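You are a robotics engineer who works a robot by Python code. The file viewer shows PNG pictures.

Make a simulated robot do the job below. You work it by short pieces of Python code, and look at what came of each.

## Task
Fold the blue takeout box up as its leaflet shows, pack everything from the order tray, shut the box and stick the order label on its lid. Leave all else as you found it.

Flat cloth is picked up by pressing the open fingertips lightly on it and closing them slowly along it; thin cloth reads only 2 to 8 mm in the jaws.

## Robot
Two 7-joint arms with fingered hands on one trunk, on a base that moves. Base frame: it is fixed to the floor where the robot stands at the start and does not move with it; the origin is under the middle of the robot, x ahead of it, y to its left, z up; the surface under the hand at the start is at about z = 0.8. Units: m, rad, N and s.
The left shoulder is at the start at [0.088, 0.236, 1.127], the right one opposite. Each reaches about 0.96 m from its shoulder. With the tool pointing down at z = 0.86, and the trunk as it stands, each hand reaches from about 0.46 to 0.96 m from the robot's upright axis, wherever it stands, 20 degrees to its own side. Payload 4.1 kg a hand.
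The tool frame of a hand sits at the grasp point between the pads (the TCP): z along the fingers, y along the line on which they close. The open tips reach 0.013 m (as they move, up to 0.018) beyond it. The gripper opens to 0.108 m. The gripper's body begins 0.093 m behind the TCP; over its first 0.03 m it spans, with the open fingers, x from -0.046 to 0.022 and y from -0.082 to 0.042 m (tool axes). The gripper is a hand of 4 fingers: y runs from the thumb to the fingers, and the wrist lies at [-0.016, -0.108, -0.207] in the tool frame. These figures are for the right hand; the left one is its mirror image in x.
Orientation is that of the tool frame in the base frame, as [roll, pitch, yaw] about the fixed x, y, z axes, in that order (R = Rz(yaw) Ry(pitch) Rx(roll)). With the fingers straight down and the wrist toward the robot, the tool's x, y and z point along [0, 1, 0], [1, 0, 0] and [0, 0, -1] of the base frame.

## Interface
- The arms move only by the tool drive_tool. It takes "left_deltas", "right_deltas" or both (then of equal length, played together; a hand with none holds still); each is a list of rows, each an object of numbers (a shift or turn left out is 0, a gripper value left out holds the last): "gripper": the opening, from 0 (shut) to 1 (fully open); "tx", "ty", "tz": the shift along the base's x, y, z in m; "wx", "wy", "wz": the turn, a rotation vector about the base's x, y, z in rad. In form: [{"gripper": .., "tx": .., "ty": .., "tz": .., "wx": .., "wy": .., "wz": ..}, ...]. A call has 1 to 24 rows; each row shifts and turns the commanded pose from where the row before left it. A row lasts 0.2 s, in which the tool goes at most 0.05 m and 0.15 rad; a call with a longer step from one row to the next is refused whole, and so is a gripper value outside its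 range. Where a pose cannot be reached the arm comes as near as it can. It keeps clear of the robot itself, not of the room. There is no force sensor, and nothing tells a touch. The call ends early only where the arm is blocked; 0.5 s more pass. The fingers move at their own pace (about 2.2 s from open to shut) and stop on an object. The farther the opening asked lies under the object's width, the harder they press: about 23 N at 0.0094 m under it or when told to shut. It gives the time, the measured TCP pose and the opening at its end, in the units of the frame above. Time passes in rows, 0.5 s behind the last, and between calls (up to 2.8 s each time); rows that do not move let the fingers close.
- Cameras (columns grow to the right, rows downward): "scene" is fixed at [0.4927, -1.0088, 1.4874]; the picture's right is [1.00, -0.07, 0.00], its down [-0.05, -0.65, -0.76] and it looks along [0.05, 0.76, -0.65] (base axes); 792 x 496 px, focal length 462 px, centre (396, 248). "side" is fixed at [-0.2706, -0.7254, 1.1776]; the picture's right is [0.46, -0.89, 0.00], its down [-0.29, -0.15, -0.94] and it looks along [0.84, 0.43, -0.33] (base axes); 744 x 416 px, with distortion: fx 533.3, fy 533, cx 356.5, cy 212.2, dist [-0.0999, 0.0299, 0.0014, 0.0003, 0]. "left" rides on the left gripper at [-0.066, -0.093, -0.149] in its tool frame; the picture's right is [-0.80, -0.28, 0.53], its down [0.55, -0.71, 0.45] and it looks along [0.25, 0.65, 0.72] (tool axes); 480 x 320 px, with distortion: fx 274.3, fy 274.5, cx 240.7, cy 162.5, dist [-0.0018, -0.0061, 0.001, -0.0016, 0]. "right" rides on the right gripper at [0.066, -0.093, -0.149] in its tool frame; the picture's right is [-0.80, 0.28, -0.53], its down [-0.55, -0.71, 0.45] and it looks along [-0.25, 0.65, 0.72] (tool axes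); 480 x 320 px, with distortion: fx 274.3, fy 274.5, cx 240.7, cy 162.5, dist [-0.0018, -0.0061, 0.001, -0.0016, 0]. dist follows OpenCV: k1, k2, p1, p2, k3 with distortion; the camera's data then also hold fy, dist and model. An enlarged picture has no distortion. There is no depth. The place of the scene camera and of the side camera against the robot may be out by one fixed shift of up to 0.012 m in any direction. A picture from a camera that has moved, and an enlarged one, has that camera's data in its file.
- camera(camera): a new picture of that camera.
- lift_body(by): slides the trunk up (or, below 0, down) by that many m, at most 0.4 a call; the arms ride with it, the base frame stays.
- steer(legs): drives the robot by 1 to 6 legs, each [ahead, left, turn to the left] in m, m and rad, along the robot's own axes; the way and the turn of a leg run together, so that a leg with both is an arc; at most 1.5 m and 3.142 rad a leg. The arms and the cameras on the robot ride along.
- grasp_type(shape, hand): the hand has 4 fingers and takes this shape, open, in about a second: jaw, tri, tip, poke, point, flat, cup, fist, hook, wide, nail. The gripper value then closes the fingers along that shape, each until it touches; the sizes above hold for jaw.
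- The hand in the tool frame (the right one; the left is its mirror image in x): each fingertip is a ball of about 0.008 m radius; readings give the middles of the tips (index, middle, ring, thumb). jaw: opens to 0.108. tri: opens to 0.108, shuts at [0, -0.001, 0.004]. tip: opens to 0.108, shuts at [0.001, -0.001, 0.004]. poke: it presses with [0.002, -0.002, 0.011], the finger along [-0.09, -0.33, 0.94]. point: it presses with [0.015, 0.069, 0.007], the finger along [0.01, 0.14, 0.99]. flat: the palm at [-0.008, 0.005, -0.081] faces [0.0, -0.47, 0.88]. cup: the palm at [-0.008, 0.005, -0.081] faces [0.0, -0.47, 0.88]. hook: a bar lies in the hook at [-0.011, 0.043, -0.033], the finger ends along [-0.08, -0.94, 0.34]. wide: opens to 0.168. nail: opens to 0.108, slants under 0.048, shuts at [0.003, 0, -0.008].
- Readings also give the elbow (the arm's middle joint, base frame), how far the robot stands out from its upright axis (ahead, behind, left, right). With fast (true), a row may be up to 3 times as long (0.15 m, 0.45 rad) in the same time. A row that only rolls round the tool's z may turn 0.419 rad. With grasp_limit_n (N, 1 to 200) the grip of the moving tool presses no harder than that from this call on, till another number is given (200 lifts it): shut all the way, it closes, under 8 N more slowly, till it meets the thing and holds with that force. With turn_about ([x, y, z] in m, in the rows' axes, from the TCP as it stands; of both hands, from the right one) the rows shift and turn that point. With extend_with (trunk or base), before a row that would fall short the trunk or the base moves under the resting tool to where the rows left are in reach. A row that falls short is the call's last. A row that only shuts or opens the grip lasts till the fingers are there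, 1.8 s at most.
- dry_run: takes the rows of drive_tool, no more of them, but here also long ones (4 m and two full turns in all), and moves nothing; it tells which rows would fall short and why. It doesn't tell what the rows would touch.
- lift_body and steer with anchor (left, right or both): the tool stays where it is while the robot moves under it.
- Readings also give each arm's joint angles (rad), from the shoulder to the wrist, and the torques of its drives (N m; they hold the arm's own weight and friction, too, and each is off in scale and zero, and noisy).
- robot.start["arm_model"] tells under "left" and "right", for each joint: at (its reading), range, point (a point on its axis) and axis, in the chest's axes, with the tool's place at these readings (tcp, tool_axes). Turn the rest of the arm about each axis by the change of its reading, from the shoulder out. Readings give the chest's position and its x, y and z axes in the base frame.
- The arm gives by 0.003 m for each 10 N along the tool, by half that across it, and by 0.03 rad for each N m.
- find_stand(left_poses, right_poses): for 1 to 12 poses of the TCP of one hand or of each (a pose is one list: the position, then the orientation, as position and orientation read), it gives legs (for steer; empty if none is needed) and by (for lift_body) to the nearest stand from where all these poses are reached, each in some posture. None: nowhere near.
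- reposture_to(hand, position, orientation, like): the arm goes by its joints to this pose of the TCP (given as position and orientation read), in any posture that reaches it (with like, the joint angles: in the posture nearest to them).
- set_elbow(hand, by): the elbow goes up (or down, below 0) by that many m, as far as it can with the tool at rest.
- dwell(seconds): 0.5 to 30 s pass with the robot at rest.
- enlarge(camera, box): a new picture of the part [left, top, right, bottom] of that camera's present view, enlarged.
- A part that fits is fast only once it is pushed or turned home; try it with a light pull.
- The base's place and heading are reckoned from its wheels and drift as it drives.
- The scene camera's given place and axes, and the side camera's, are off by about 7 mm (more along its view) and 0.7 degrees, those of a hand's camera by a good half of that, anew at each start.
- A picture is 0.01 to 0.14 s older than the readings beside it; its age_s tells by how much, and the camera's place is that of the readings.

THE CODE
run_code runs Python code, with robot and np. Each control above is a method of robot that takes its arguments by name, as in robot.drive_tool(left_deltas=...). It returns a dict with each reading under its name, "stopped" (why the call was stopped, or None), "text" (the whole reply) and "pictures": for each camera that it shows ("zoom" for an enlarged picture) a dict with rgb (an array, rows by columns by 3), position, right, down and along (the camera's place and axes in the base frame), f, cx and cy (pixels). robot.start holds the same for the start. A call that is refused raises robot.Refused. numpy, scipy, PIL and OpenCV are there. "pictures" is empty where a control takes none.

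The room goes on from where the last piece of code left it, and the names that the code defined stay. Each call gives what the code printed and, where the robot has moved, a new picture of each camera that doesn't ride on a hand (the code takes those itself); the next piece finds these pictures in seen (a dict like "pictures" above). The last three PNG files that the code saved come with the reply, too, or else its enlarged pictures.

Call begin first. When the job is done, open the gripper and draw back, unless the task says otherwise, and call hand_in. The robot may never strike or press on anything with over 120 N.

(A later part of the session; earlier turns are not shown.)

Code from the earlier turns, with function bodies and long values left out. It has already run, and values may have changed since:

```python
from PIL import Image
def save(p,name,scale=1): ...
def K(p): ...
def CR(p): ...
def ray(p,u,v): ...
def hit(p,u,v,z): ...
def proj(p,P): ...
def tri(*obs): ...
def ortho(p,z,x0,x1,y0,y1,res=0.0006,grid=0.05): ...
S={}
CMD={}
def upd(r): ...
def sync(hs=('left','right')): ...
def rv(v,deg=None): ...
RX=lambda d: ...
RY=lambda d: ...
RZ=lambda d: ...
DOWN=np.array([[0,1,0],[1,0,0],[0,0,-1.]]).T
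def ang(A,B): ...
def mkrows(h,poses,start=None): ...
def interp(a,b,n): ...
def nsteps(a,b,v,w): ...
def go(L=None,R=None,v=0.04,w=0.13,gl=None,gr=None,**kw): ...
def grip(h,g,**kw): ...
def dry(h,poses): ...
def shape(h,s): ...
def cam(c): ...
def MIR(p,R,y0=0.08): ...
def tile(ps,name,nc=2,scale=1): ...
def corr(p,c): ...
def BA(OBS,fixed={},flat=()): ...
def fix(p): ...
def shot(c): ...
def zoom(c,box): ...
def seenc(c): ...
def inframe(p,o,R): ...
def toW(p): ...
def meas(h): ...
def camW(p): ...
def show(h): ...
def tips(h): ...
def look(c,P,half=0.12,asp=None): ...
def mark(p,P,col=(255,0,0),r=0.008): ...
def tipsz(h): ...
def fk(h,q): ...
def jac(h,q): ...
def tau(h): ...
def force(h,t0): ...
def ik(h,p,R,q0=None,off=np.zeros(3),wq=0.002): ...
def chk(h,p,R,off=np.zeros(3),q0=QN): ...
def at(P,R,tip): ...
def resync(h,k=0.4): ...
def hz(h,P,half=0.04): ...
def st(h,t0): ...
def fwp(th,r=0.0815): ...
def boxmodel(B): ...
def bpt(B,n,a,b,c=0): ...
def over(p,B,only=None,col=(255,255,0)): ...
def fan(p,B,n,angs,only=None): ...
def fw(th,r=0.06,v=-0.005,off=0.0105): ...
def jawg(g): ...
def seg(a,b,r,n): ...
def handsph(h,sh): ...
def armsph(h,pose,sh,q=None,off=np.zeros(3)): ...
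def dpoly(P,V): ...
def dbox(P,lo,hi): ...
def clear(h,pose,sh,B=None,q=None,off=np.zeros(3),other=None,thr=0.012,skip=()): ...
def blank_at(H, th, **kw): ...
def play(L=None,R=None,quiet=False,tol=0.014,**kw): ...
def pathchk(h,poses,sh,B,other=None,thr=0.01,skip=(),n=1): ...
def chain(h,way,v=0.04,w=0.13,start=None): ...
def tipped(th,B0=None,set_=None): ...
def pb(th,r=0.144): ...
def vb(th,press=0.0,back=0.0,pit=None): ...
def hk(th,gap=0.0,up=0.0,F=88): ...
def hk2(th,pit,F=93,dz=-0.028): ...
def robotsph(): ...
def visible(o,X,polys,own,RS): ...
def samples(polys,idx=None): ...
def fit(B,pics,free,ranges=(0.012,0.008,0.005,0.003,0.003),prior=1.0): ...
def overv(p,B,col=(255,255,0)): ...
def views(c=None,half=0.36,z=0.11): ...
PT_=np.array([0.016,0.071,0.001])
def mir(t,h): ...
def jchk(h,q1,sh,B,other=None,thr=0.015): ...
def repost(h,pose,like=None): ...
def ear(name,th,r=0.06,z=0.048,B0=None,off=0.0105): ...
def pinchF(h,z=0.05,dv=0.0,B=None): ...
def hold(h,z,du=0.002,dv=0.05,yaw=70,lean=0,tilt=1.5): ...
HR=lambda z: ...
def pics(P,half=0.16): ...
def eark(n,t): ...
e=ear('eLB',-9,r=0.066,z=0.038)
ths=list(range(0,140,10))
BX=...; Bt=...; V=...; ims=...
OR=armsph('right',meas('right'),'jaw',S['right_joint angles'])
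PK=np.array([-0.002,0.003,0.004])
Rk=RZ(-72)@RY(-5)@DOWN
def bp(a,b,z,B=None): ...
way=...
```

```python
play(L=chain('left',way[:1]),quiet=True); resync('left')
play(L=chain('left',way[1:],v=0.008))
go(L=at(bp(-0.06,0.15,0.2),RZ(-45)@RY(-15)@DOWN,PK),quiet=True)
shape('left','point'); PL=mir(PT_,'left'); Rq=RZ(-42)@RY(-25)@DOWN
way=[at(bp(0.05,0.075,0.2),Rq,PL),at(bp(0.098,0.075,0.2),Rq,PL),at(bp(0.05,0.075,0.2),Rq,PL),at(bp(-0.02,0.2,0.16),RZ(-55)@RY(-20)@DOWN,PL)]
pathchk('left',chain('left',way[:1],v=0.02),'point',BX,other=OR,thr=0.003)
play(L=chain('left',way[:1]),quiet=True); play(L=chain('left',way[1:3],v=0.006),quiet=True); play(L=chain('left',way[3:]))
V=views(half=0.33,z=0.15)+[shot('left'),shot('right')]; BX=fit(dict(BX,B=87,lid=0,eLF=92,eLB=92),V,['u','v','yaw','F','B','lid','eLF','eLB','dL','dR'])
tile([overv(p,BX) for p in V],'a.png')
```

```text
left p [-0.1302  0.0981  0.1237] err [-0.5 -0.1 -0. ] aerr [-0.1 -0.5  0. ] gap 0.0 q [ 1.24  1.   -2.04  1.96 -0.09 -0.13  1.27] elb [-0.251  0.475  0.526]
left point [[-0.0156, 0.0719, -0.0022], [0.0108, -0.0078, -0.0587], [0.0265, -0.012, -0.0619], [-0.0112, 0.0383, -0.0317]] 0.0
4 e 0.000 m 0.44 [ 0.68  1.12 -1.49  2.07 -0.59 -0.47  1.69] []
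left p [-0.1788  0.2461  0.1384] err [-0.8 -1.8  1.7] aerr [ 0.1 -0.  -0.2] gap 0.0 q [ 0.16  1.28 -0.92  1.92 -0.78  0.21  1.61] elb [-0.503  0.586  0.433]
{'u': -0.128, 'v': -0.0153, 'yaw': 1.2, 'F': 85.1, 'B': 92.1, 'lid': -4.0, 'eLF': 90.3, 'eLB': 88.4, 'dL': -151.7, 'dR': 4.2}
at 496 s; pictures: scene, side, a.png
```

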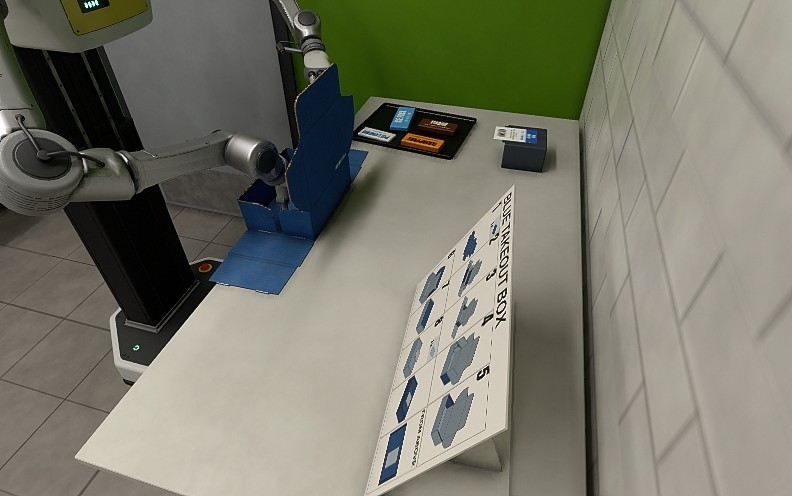

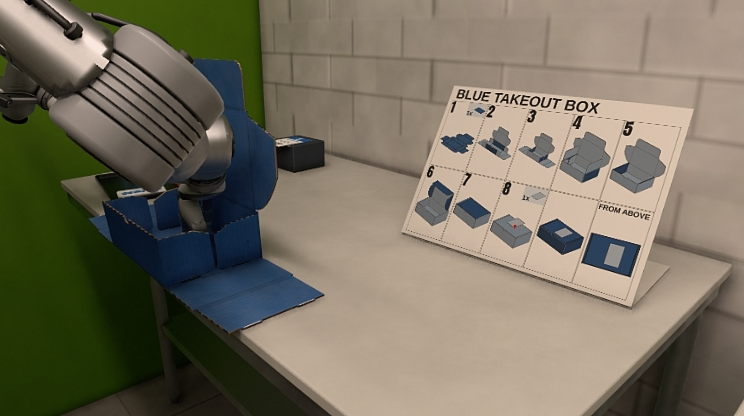

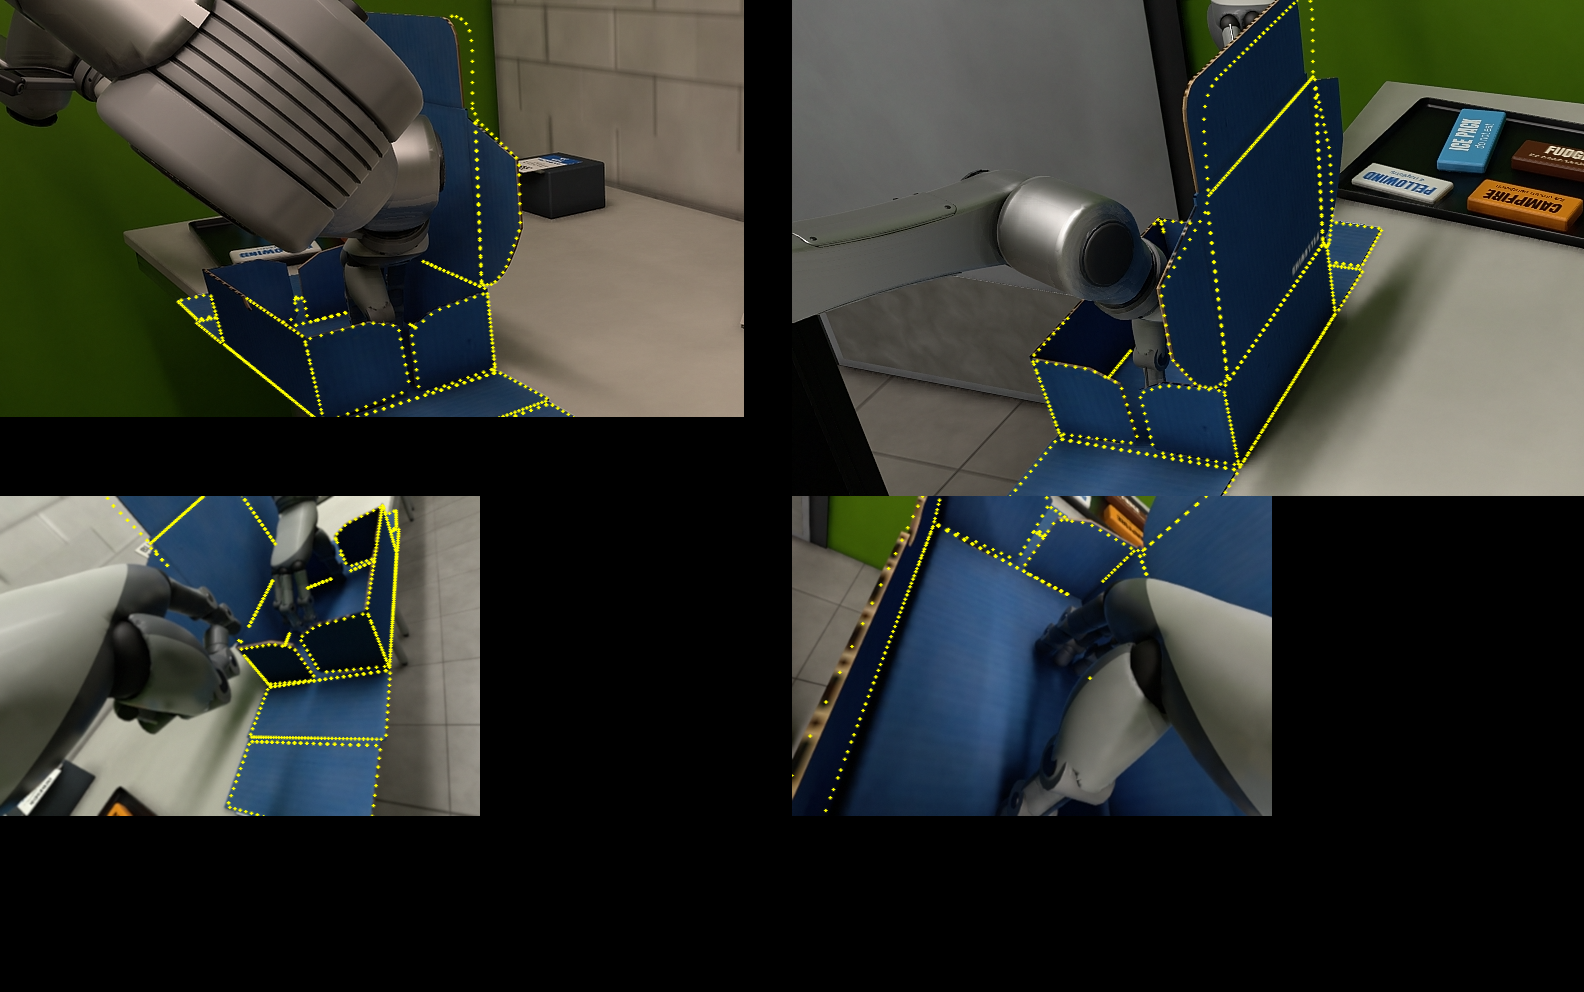

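```python
BX.update(B=92,lid=0,dL=0,dR=0)
def backpush(th):
    tgt=bpt(dict(BX,B=th),'lid',0.167+0.028,0.072,0.0105)
    way=[at(bp(0.04,0.075,0.13),Rq,PL),at(bp(0.06,0.075,0.113),Rq,PL),at(tgt,Rq,PL)]
    play(L=chain('left',way[:1]),quiet=True); play(L=chain('left',way[1:],v=0.007),quiet=True)
    p=look('scene',bp(0.08,-0.05,0.15),0.3); fit(dict(BX,B=th),[p],['B','lid'])
    play(L=chain('left',[way[1],way[0]],v=0.007),quiet=True)
    V=views(half=0.33,z=0.15); return V
V=backpush(74); BX=fit(dict(BX,B=89),V,['B'],ranges=(0.02,0.012,0.008,0.004),prior=0.3); BX=fit(BX,V,['u','v','B','lid'])
tile([overv(p,BX) for p in V],'a.png')
```

```text
{'B': 76.1, 'lid': -1.7}
{'B': 88.9}
{'u': -0.1291, 'v': -0.0154, 'B': 88.1, 'lid': 0.6}
at 506 s; pictures: scene, side, a.png
```

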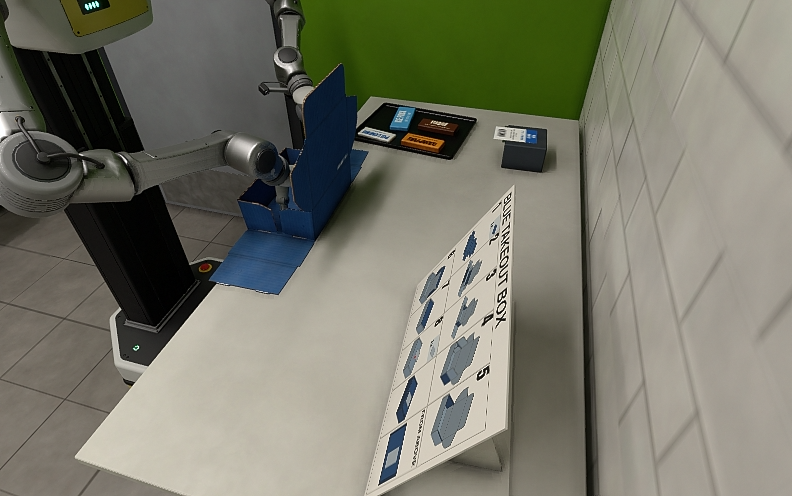

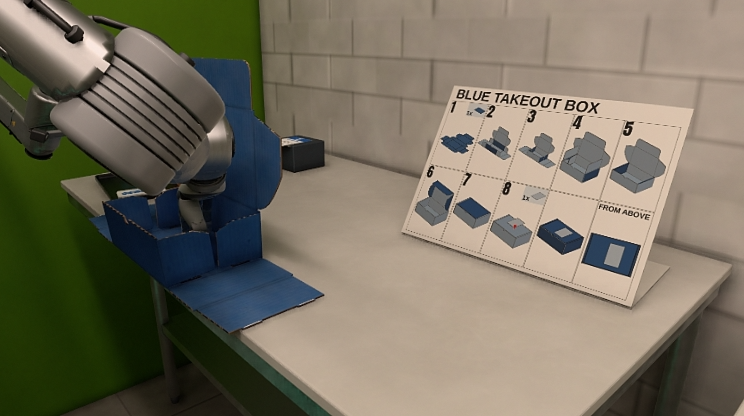

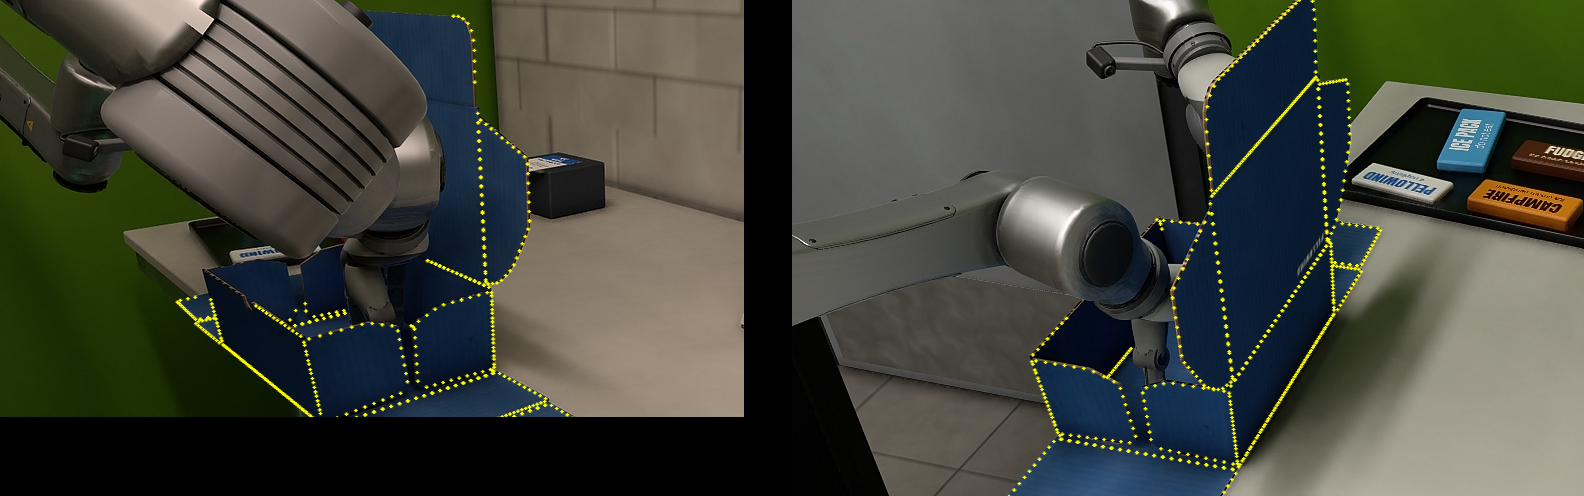

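```python
V=backpush(69); BX=fit(dict(BX,B=86),V,['B'],ranges=(0.02,0.012,0.008,0.004),prior=0.3); BX=fit(BX,V,['u','v','B','lid'])
FI=np.array([0.012,0.101,-0.022])
def sidew(k,th,r=0.058,B0=None,off=0.0105):
    B=dict(B0 or BX,**{'s'+k:th}); s=1 if k=='L' else -1; h='left' if s>0 else 'right'
    a0=-0.205-B['u']+s*0.18*np.radians(B['yaw'])
    a=np.interp(th,[0,20,45,90],[a0,a0,-0.05,-0.015])
    yaw=np.interp(th,[0,20,60,90],[4,6,35,55]); pit=np.interp(th,[0,25,90],[35,33,20])
    return at(bpt(B,'s'+k,a,s*(0.1265+r),-off),RZ(-s*yaw)@RY(-pit)@DOWN,mir(FI,h))
s0=sidew('L',0)
way=[(np.array([-0.27,0.24,0.1]),RZ(-30)@RY(-25)@DOWN),(s0[0]+[-0.05,0.03,0.03],RZ(-15)@RY(-32)@DOWN),(s0[0]+[-0.04,0,-0.025],s0[1]),(s0[0]+[0,0,-0.025],s0[1])]
pathchk('left',chain('left',way),'flat',BX,thr=0.004)
ths=list(range(0,91,10))
pathchk('left',[sidew('L',t) for t in ths],'flat',[dict(BX,sL=t) for t in ths],other=OR,thr=0.004)
r=dry('left',way+[sidew('L',t) for t in ths])
```

```text
{'B': 70.0, 'lid': -0.5}
{'B': 82.8}
{'u': -0.1292, 'v': -0.0152, 'B': 82.8, 'lid': 0.5}
12 e 0.000 m 0.58 [-0.1   0.62 -1.17  1.31 -1.62 -0.95  2.43] ['f1-table 3']
0 e 0.000 m 0.63 [ 0.07  0.71 -1.49  1.42 -1.37 -1.17  2.37] ['f1-table 3', 'f0-sL -6', 'f1-sL -2', 'f1-tL -2', 'f1-iL 0', 'f2-iL -6']
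1 e 0.000 m 0.66 [ 0.07  0.75 -1.49  1.48 -1.35 -1.15  2.34] ['f1-table 3', 'f0-sL -6', 'f1-sL 2', 'f1-tL 2', 'f1-iL 4', 'f2-iL 0']
2 e 0.000 m 0.69 [ 0.08  0.78 -1.49  1.54 -1.34 -1.13  2.31] ['f0-sL -6']
3 e 0.000 m 0.66 [ 0.14  0.87 -1.53  1.59 -1.36 -1.02  2.34] ['f0-sL -7', 'f0-tL 4']
4 e 0.000 m 0.63 [ 0.22  0.95 -1.56  1.63 -1.39 -0.89  2.37] ['f0-sL -4', 'f0-tL -2', 'f0-iL 2']
5 e 0.000 m 0.57 [ 0.31  1.01 -1.59  1.65 -1.44 -0.76  2.43] ['f0-sL -1', 'f0-tL 1', 'f0-iL 3']
6 e 0.000 m 0.47 [ 0.41  1.06 -1.62  1.65 -1.53 -0.64  2.53] ['f0-sL 0']
7 e 0.000 m 0.35 [ 0.52  1.09 -1.67  1.65 -1.64 -0.53  2.66] ['f0-sL 0']
8 e 0.000 m 0.17 [ 0.67  1.09 -1.76  1.63 -1.78 -0.45  2.83] ['f0-sL 0']
9 e 0.000 m 0.02 [ 0.94  1.03 -2.05  1.58 -1.8  -0.52  2.98] ['f0-eLF 4', 'f0-sL 0']
every row is in reach
left fingertips at the last pose, as now bent (base frame): [[0.364, 0.101, 0.826], [0.368, 0.197, 0.858], [0.382, 0.206, 0.863], [0.358, 0.143, 0.841]]
at 517 s; pictures: scene, side, 512_zoom.png, 514_zoom.png, 515_zoom.png
```

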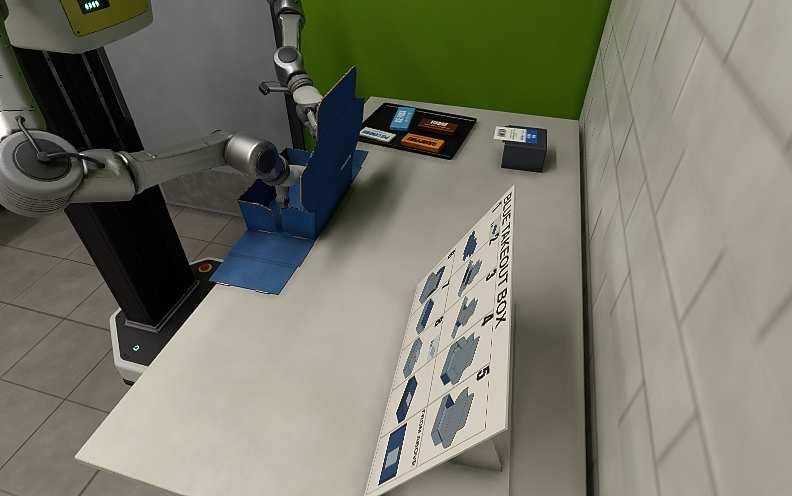

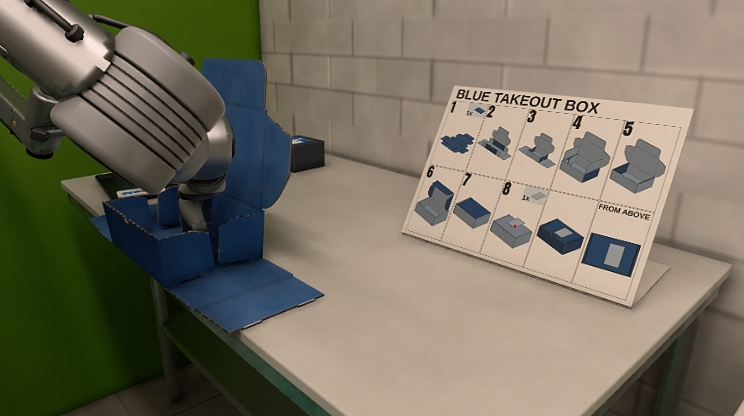

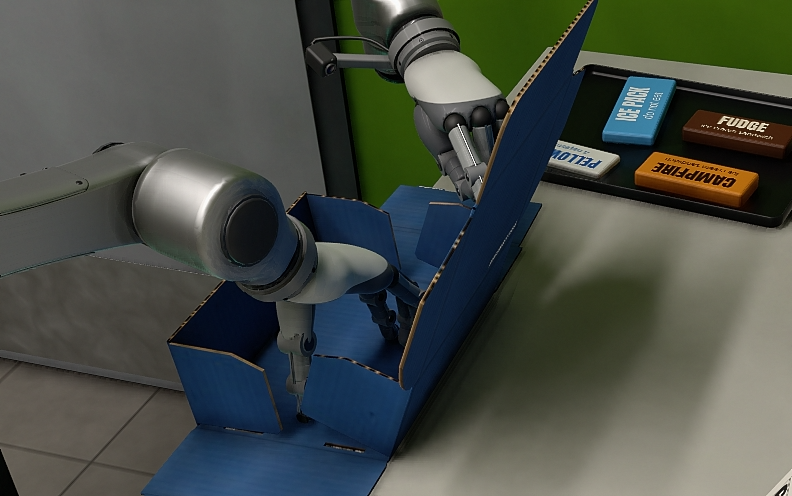

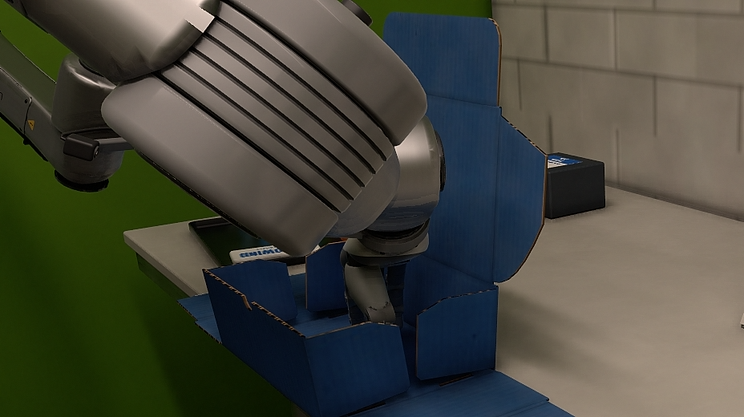

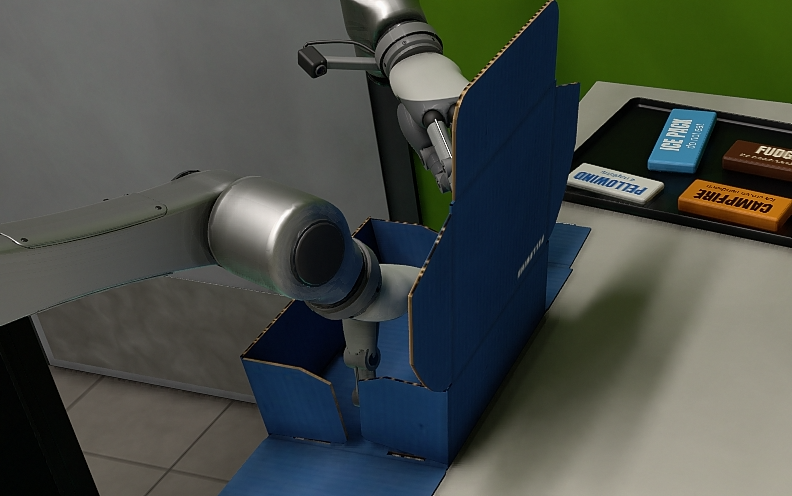

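```python
def none(): Image.new('RGB',(8,8)).save('n.png')
def sidew(k,th,r=0.058,B0=None,off=0.0105):
    B=dict(B0 or BX,**{'s'+k:th}); s=1 if k=='L' else -1; h='left' if s>0 else 'right'
    a0=-0.207-B['u']+s*0.18*np.radians(B['yaw'])
    a=np.interp(th,[0,20,45,90],[a0,a0,-0.05,-0.025])
    yaw=np.interp(th,[0,20,60,90],[4,6,30,42]); pit=np.interp(th,[0,25,90],[35,33,18])
    return at(bpt(B,'s'+k,a,s*(0.1265+r),-off),RZ(-s*yaw)@RY(-pit)@DOWN,mir(FI,h))
s0=sidew('L',0)
way=[(np.array([-0.27,0.24,0.1]),RZ(-30)@RY(-25)@DOWN),(s0[0]+[-0.05,0.03,0.03],RZ(-15)@RY(-32)@DOWN),(s0[0]+[-0.04,0,-0.025],s0[1]),(s0[0]+[0,0,-0.025],s0[1])]
play(L=chain('left',way[:1]),quiet=True); shape('left','flat')
play(L=chain('left',way[1:3])); resync('left'); go(L=way[3],v=0.012,quiet=True); print(tips('left'))
go(L=s0,v=0.008,quiet=True)
play(L=[sidew('L',t) for t in np.arange(4,46,4)])
V=pics(bp(0,0.17,0.05),0.2); Bt=fit(dict(BX,sL=46),V,['u','v','yaw','sL','iL','B','F'])
tile([overv(p,Bt) for p in V],'a.png')
```

```text
left flat [[-0.0133, 0.1019, -0.0248], [0.0105, 0.1105, -0.0176], [0.035, 0.1008, -0.0215], [-0.014, 0.0527, -0.0277]] 0.1035
left p [-0.3126  0.1824 -0.1076] err [ 3.6 -2.2  2.4] aerr [-0.1  0.   0.2] gap 0.0001 q [-0.18  0.63 -1.17  1.34 -1.67 -0.99  2.43] elb [-0.617  0.428  0.236]
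[[-0.2078  0.1685 -0.0293]
 [-0.1936  0.1919 -0.0273]
 [-0.2036  0.2156 -0.0292]
 [-0.2496  0.1699 -0.0538]]
left p [-0.2537  0.2002 -0.036 ] err [-0.8  2.5 -2.6] aerr [0.2 0.2 0.1] gap 0.1039 q [-0.04  0.91 -1.16  1.66 -1.5  -0.63  2.26] elb [-0.56   0.511  0.294]
{'u': -0.1243, 'v': -0.0155, 'yaw': -0.2, 'sL': 47.0, 'iL': -2.4, 'B': 83.0, 'F': 85.6}
at 530 s; pictures: scene, side, a.png
```

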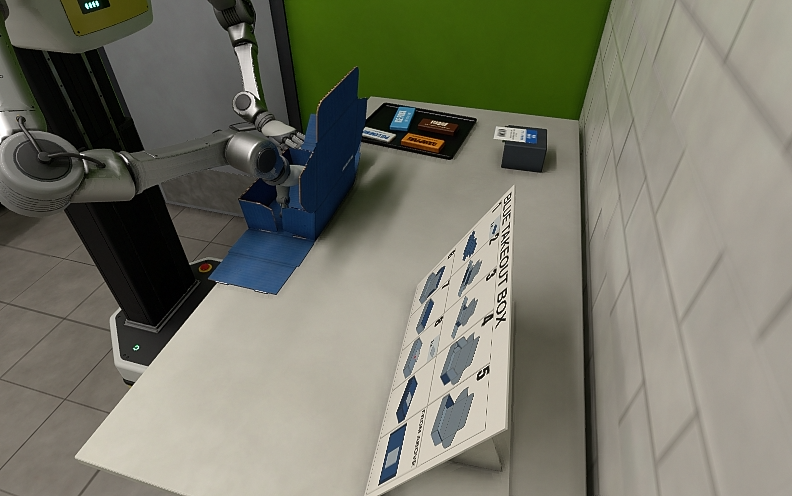

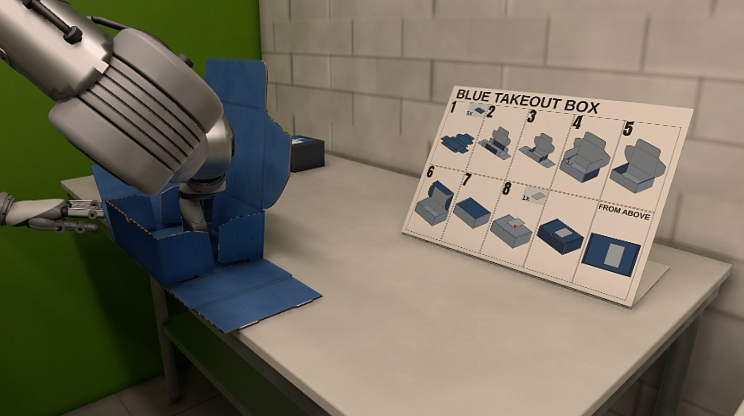

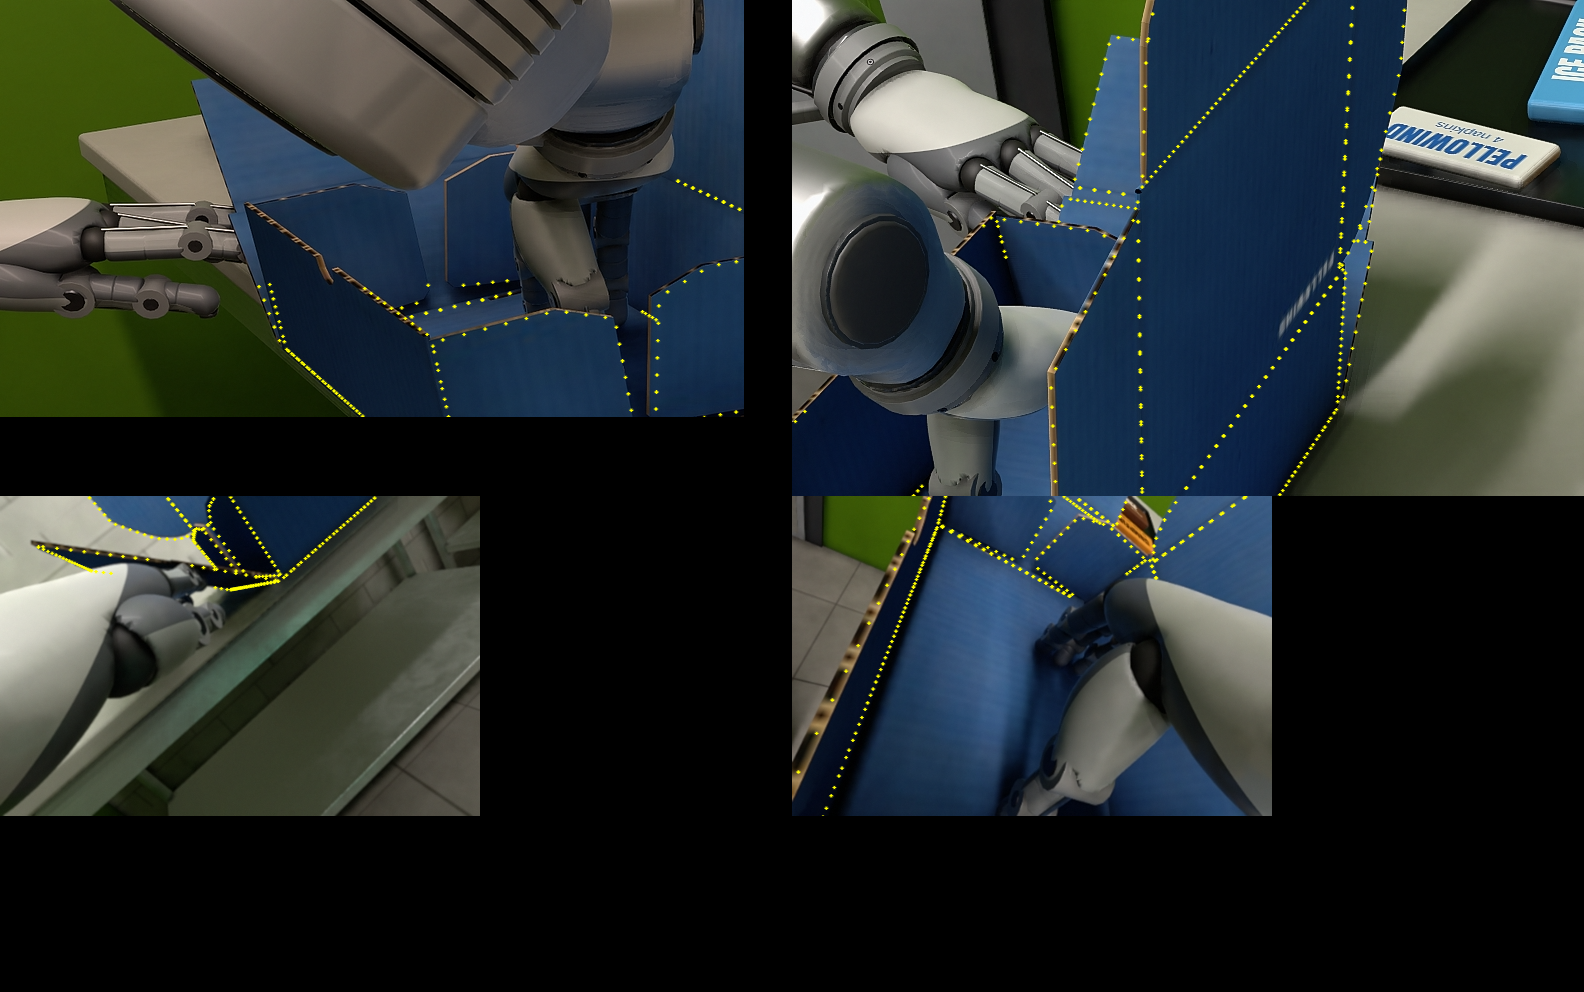

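```python
BX.update({k:Bt[k] for k in('u','v','yaw','B','F')})
def sidew2(k,th,a0):
    p=sidew(k,th); s=1 if k=='L' else -1
    a=np.interp(th,[45,90],[-0.05,-0.025]); return (p[0]+RZ(BX['yaw'])@np.array([np.interp(th,[45,90],[a0,a0+0.012])-a,0,0]),p[1])
play(L=[sidew2('L',t,-0.055) for t in list(np.arange(48,91,4))+[92,92]])
V=pics(bp(0,0.14,0.08),0.2); Bt=fit(dict(BX,sL=90),V,['u','v','yaw','sL','iL','B','F']); ims=[overv(V[0],Bt),overv(V[2],Bt)]
play(L=[sidew2('L',t,-0.055) for t in np.arange(86,44,-5)],quiet=True)
go(L=(CMD['left'][0]+[-0.05,0.06,0.02],None),quiet=True)
V=pics(bp(0,0.14,0.08),0.2); BX=fit(dict(Bt,sL=62),V,['u','v','yaw','sL','iL','B','F','eLF','eLB']); ims+=[overv(V[0],BX),overv(V[2],BX)]
tile(ims,'a.png')
```

```text
left p [-0.2265  0.1904  0.0074] err [-1.5  2.1 -0.3] aerr [-0.4 -0.4  0.2] gap 0.1039 q [ 0.2   1.07 -1.24  1.79 -1.25 -0.24  2.05] elb [-0.488  0.547  0.352]
{'u': -0.1241, 'v': -0.0157, 'yaw': -0.2, 'sL': 97.4, 'iL': -18.8, 'B': 83.1, 'F': 85.4}
{'u': -0.1236, 'v': -0.0139, 'yaw': 0.0, 'sL': 64.4, 'iL': -5.2, 'B': 83.4, 'F': 84.5, 'eLF': 92.3, 'eLB': 95.5}
at 541 s; pictures: scene, side, a.png
```

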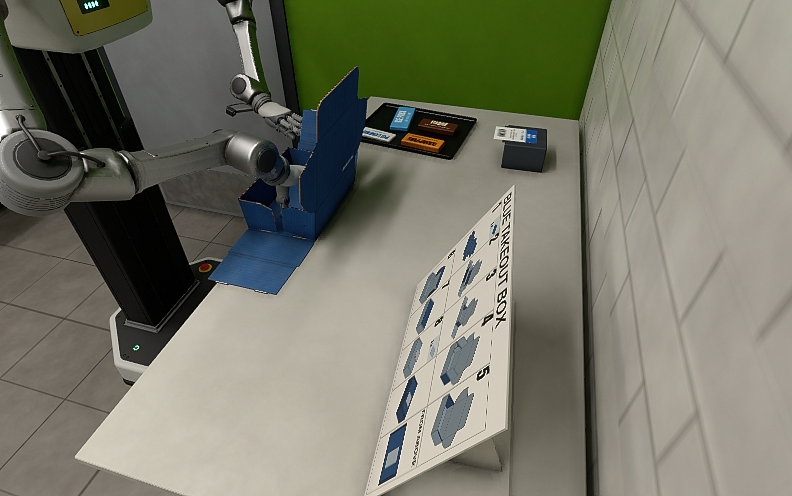

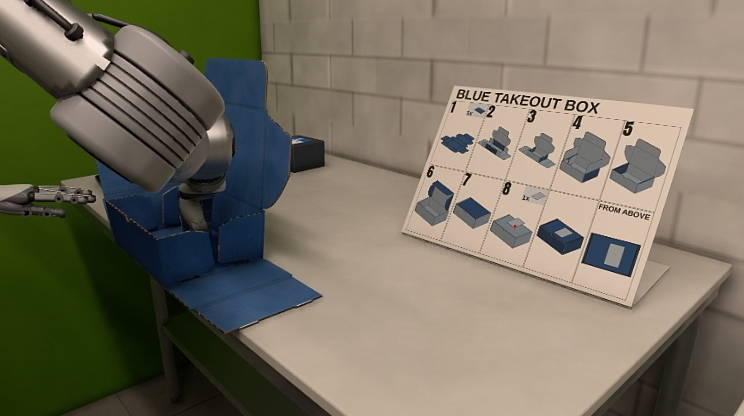

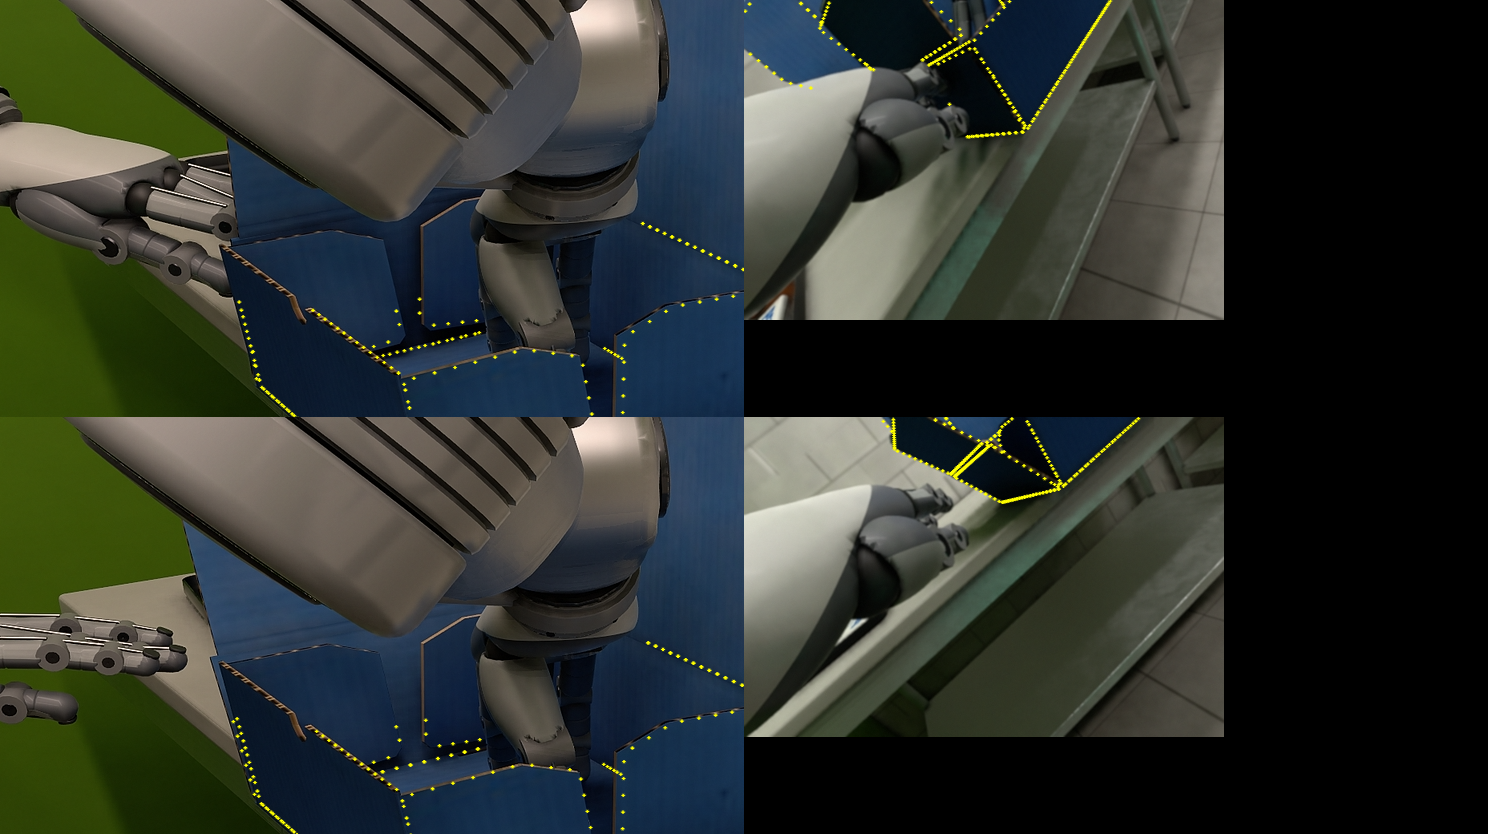

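```python
BX.update(sL=61,iL=0,eLF=91,eLB=92)
p,R=CMD['right']
play(R=chain('right',[(p+[-0.002,0,0.02],R)],v=0.005),quiet=True)
way=[(p+[-0.01,0,0.07],R),(p+[-0.03,-0.01,0.125],R),(np.array([-0.22,-0.27,0.14]),RZ(45)@RY(-15)@DOWN)]
pathchk('right',chain('right',way),'jaw',BX,thr=0.002)
play(R=chain('right',way,v=0.03))
wayL=[(np.array([-0.31,0.24,0.12]),RZ(-45)@RY(-15)@DOWN)]
pathchk('left',chain('left',wayL),'flat',BX,thr=0.004)
play(L=chain('left',wayL),quiet=True); shape('left','jaw')
psL=(np.array([-0.21,0.1,0.2]),RZ(-60)@DOWN); qL=chk('left',*psL,q0=[0.6,0.9,-1.2,2.1,0.83,-0.9,0.2])
print(jchk('left',qL,'jaw',BX))
none()
```

```text
9 e 0.000 m 0.17 [-0.18  1.21 -0.67  2.34  0.38 -0.42  0.4 ] []
right p [-0.2184 -0.2702  0.1408] err [ 1.6 -0.2  0.8] aerr [ 0.1 -0.3  0.2] gap 0.1062 q [-0.17  1.23 -0.68  2.34  0.35 -0.4   0.44] elb [-0.568 -0.605  0.405]
3 e 0.000 m 0.32 [ 0.14  1.47 -1.28  2.19 -1.16 -0.28  1.99] []
left jaw [[-0.0088, 0.0642, 0.0035], [0.0097, 0.0654, 0.0048], [0.0279, 0.07, -0.0014], [0.0078, -0.0561, 0.0034]] 0.1042
left e 0.0000 m 0.02 [ 0.56  1.   -1.09  2.49  0.65 -1.07  0.47] elb [-0.37  0.52  0.38] wr [-0.25  0.2   0.41]
0.08 [-0.2747  0.2289  0.1388] ['f1-iL 12', 'f2-iL 10']
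0.17 [-0.2421  0.219   0.1553] ['f1-iL 14']
False
at 549 s; pictures: scene, side, n.png
```

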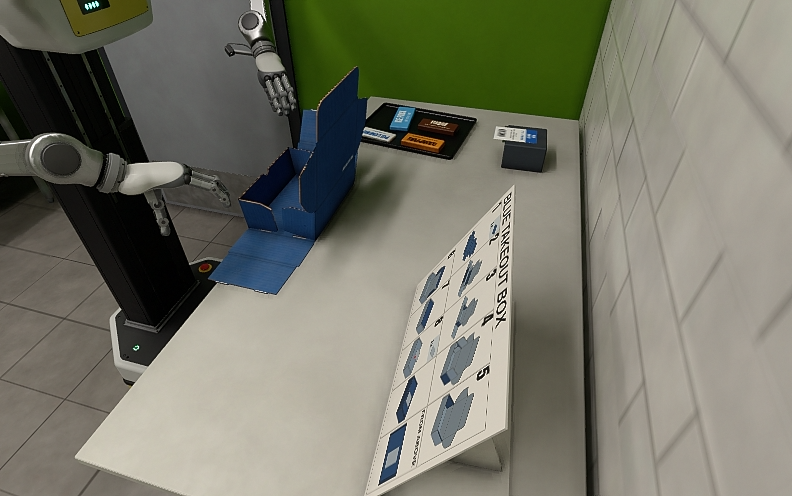

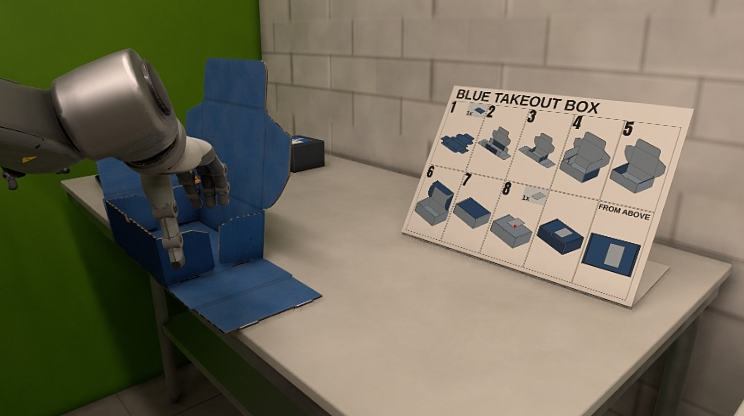

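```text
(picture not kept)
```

```python
go(L=(np.array([-0.27,0.16,0.2]),RZ(-50)@RY(-15)@DOWN),quiet=True)
psL=(np.array([-0.16,0.035,0.16]),RZ(-68)@DOWN); qL=chk('left',*psL,q0=[0.6,0.9,-1.2,2.1,0.83,-0.9,0.2])
if jchk('left',qL,'jaw',BX,thr=0.012):
    repost('left',psL,qL)
    HL=lambda z:hold('left',z,0.008,0.043,72)
    way=[hold('left',0.13,0.0,0.04,72),HL(0.03)]
    pathchk('left',chain('left',way),'jaw',BX,thr=0.006,skip=('base','table'))
    play(L=chain('left',way,v=0.025)); resync('left')
    go(L=HL(0.021),v=0.006,quiet=True); t0L=tau('left')
    go(L=HL(0.005),v=0.004,quiet=True); st('left',t0L); print(tips('left'))
    OL=armsph('left',meas('left'),'jaw',S['left_joint angles'])
    def sidew(k,th,r=0.058,off=0.0105):
        B=dict(BX,**{'s'+k:th}); s=1 if k=='L' else -1; h='left' if s>0 else 'right'
        a0=-0.203-B['u']
        a=np.interp(th,[0,20,45,90],[a0,a0,-0.062,-0.045])
        yaw=np.interp(th,[0,20,60,90],[-6,-2,26,42]); pit=np.interp(th,[0,25,90],[35,33,18])
        return at(bpt(B,'s'+k,a,s*(0.1265+r),-off),RZ(-s*yaw)@RY(-pit)@DOWN,mir(FI,h))
    s0=sidew('R',0)
    way=[(np.array([-0.3,-0.27,0.06]),RZ(30)@RY(-28)@DOWN),(s0[0]+[-0.04,-0.03,0.03],RZ(12)@RY(-32)@DOWN),(s0[0]+[-0.035,0,-0.025],s0[1]),(s0[0]+[0,0,-0.025],s0[1])]
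    pathchk('right',chain('right',way),'flat',BX,thr=0.003)
    r=dry('right',way+[sidew('R',t) for t in range(0,91,10)])
none()
```

```text
left e 0.0000 m 0.27 [ 0.69  0.8  -1.17  2.24  0.75 -1.01  0.3 ] elb [-0.32  0.46  0.35] wr [-0.19  0.14  0.37]
left p [-0.1603  0.0351  0.1596] err [-0.3  0.1 -0.4] aerr [ 0.1 -0.1  0.3] gap 0.1057 q [ 0.68  0.8  -1.17  2.25  0.73 -1.01  0.31] elb [-0.318  0.46   0.356]
4 e 0.000 m 0.68 [ 0.64  0.67 -1.26  1.83  0.81 -0.71 -0.  ] ['th-eLF 5']
left p [-0.1189  0.0281  0.029 ] err [-3.3 -1.  -1. ] aerr [-0.1  0.3  0. ] gap 0.1057 q [ 0.64  0.67 -1.26  1.84  0.81 -0.72  0.  ] elb [-0.321  0.42   0.313]
err [ 0.8 -2.7 10.1] idx [-0.1044 -0.0345  0.0137] th [-0.1271  0.0888  0.0123] F [ -0.8  -0.6 -15.1]
[[-0.1044 -0.0345  0.0137]
 [-0.0873 -0.0294  0.0146]
 [-0.0696 -0.024   0.0171]
 [-0.1271  0.0888  0.0123]]
10 e 0.000 m 0.14 [-0.6  -0.26 -0.12  1.49 -0.03  0.31 -0.23] []
every row is in reach
right fingertips at the last pose, as now bent (base frame): [[0.227, -0.18, 0.822], [0.235, -0.196, 0.822], [0.24, -0.214, 0.825], [0.123, -0.237, 0.785]]
at 557 s; pictures: scene, side, n.png
```

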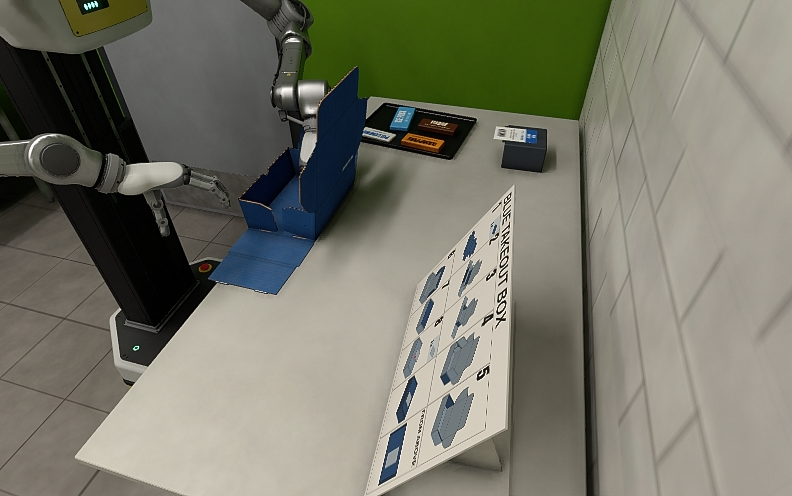

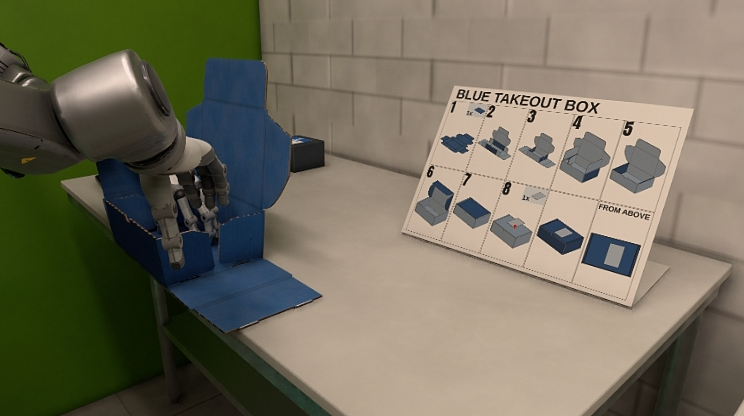

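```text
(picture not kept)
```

```python
play(R=chain('right',way[:1]),quiet=True); shape('right','flat')
play(R=chain('right',way[1:3])); resync('right'); go(R=way[3],v=0.012,quiet=True); print(tips('right'))
go(R=s0,v=0.008,quiet=True)
play(R=[sidew('R',t) for t in np.arange(4,46,4)])
V=pics(bp(0,-0.15,0.05),0.2)[:2]; Bt=fit(dict(BX,sR=46),V,['u','v','yaw','sR','iR','B','F'])
tile([overv(p,Bt) for p in V],'a.png')
```

```text
right flat [[0.0124, 0.1006, -0.0215], [-0.0109, 0.1087, -0.0161], [-0.0343, 0.1038, -0.0237], [0.0128, 0.0501, -0.0264]] 0.0001
right p [-0.3098 -0.202  -0.1083] err [-0.9  1.   1.7] aerr [ 0.1  0.1 -0. ] gap 0.0001 q [-0.65  0.07 -0.42  1.72  1.11  0.38 -1.1 ] elb [-0.764 -0.251  0.232]
[[-0.2017 -0.1991 -0.0368]
 [-0.1916 -0.2237 -0.0288]
 [-0.2057 -0.2466 -0.0299]
 [-0.2449 -0.1926 -0.057 ]]
right p [-0.2564 -0.2241 -0.033 ] err [ 2.3 -3.1  0.4] aerr [-0.1 -0.1 -0.1] gap 0.1038 q [-0.37  0.72 -0.6   2.04  2.36  0.43 -1.87] elb [-0.662 -0.486  0.268]
{'u': -0.1238, 'v': -0.0154, 'yaw': 0.6, 'sR': 42.9, 'iR': 0.5, 'B': 83.0, 'F': 85.3}
at 570 s; pictures: scene, side, a.png
```

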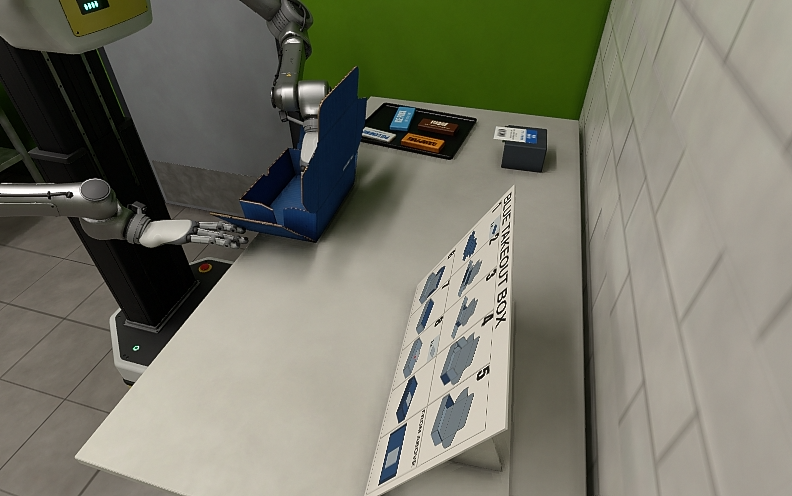

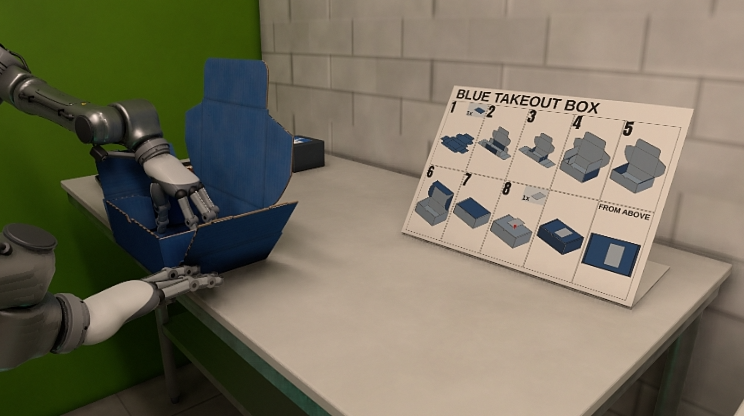

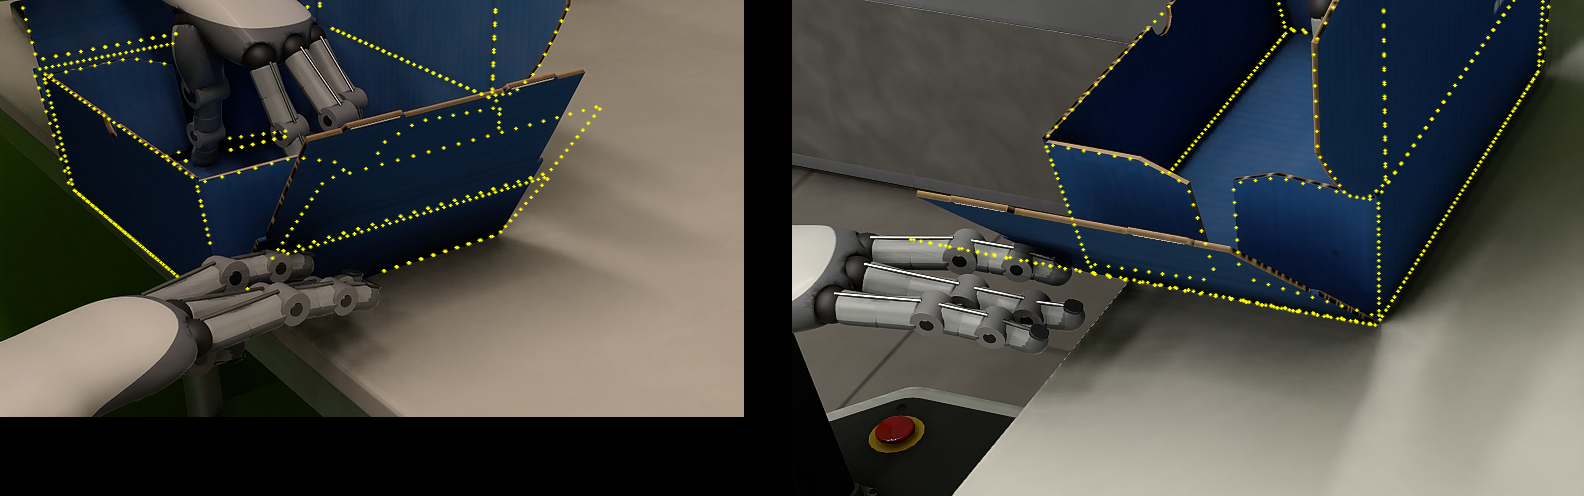

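```python
P_=[sidew('R',t) for t in list(np.arange(48,89,4))+[91,91]]
r=dry('right',P_)
play(R=P_)
V=pics(bp(0,-0.14,0.09),0.2)[:2]; Bt=fit(dict(BX,sR=90),V,['u','v','yaw','sR','B','F']); ims=[overv(p,Bt) for p in V]
play(R=[sidew('R',t) for t in np.arange(86,44,-5)],quiet=True)
go(R=(CMD['right'][0]+[-0.04,-0.08,0.04],None))
V=pics(bp(0,-0.14,0.09),0.2)[:2]; BX=fit(dict(Bt,sR=61),V,['sR'],ranges=(0.02,0.012,0.006)); BX=fit(BX,V,['u','v','yaw','sR','B','F','eRF','eRB']); ims+=[overv(p,BX) for p in V]
tile(ims,'a.png')
```

```text
every row is in reach
right fingertips at the last pose, as now bent (base frame): [[0.257, -0.165, 0.866], [0.274, -0.184, 0.857], [0.273, -0.209, 0.863], [0.21, -0.18, 0.851]]
right p [-0.2263 -0.2203  0.0069] err [ 0.5 -1.8 -0.6] aerr [ 0.1 -0.2 -0.2] gap 0.0 q [ 0.34  1.16 -1.23  2.08  2.77  0.39 -1.83] elb [-0.439 -0.581  0.393]
{'u': -0.1237, 'v': -0.0159, 'yaw': 0.3, 'sR': 91.4, 'B': 83.2, 'F': 85.8}
right p [-0.2984 -0.3025  0.0088] err [-1.1 -0.8 -0.1] aerr [-0.  0.  0.] gap 0.0 q [-0.28  1.13 -0.91  2.2   2.07  0.68 -1.34] elb [-0.607 -0.586  0.373]
{'sR': 55.2}
{'u': -0.1238, 'v': -0.0155, 'yaw': 0.5, 'sR': 55.0, 'B': 83.5, 'F': 85.1, 'eRF': 91.5, 'eRB': 93.1}
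at 576 s; pictures: scene, side, a.png
```

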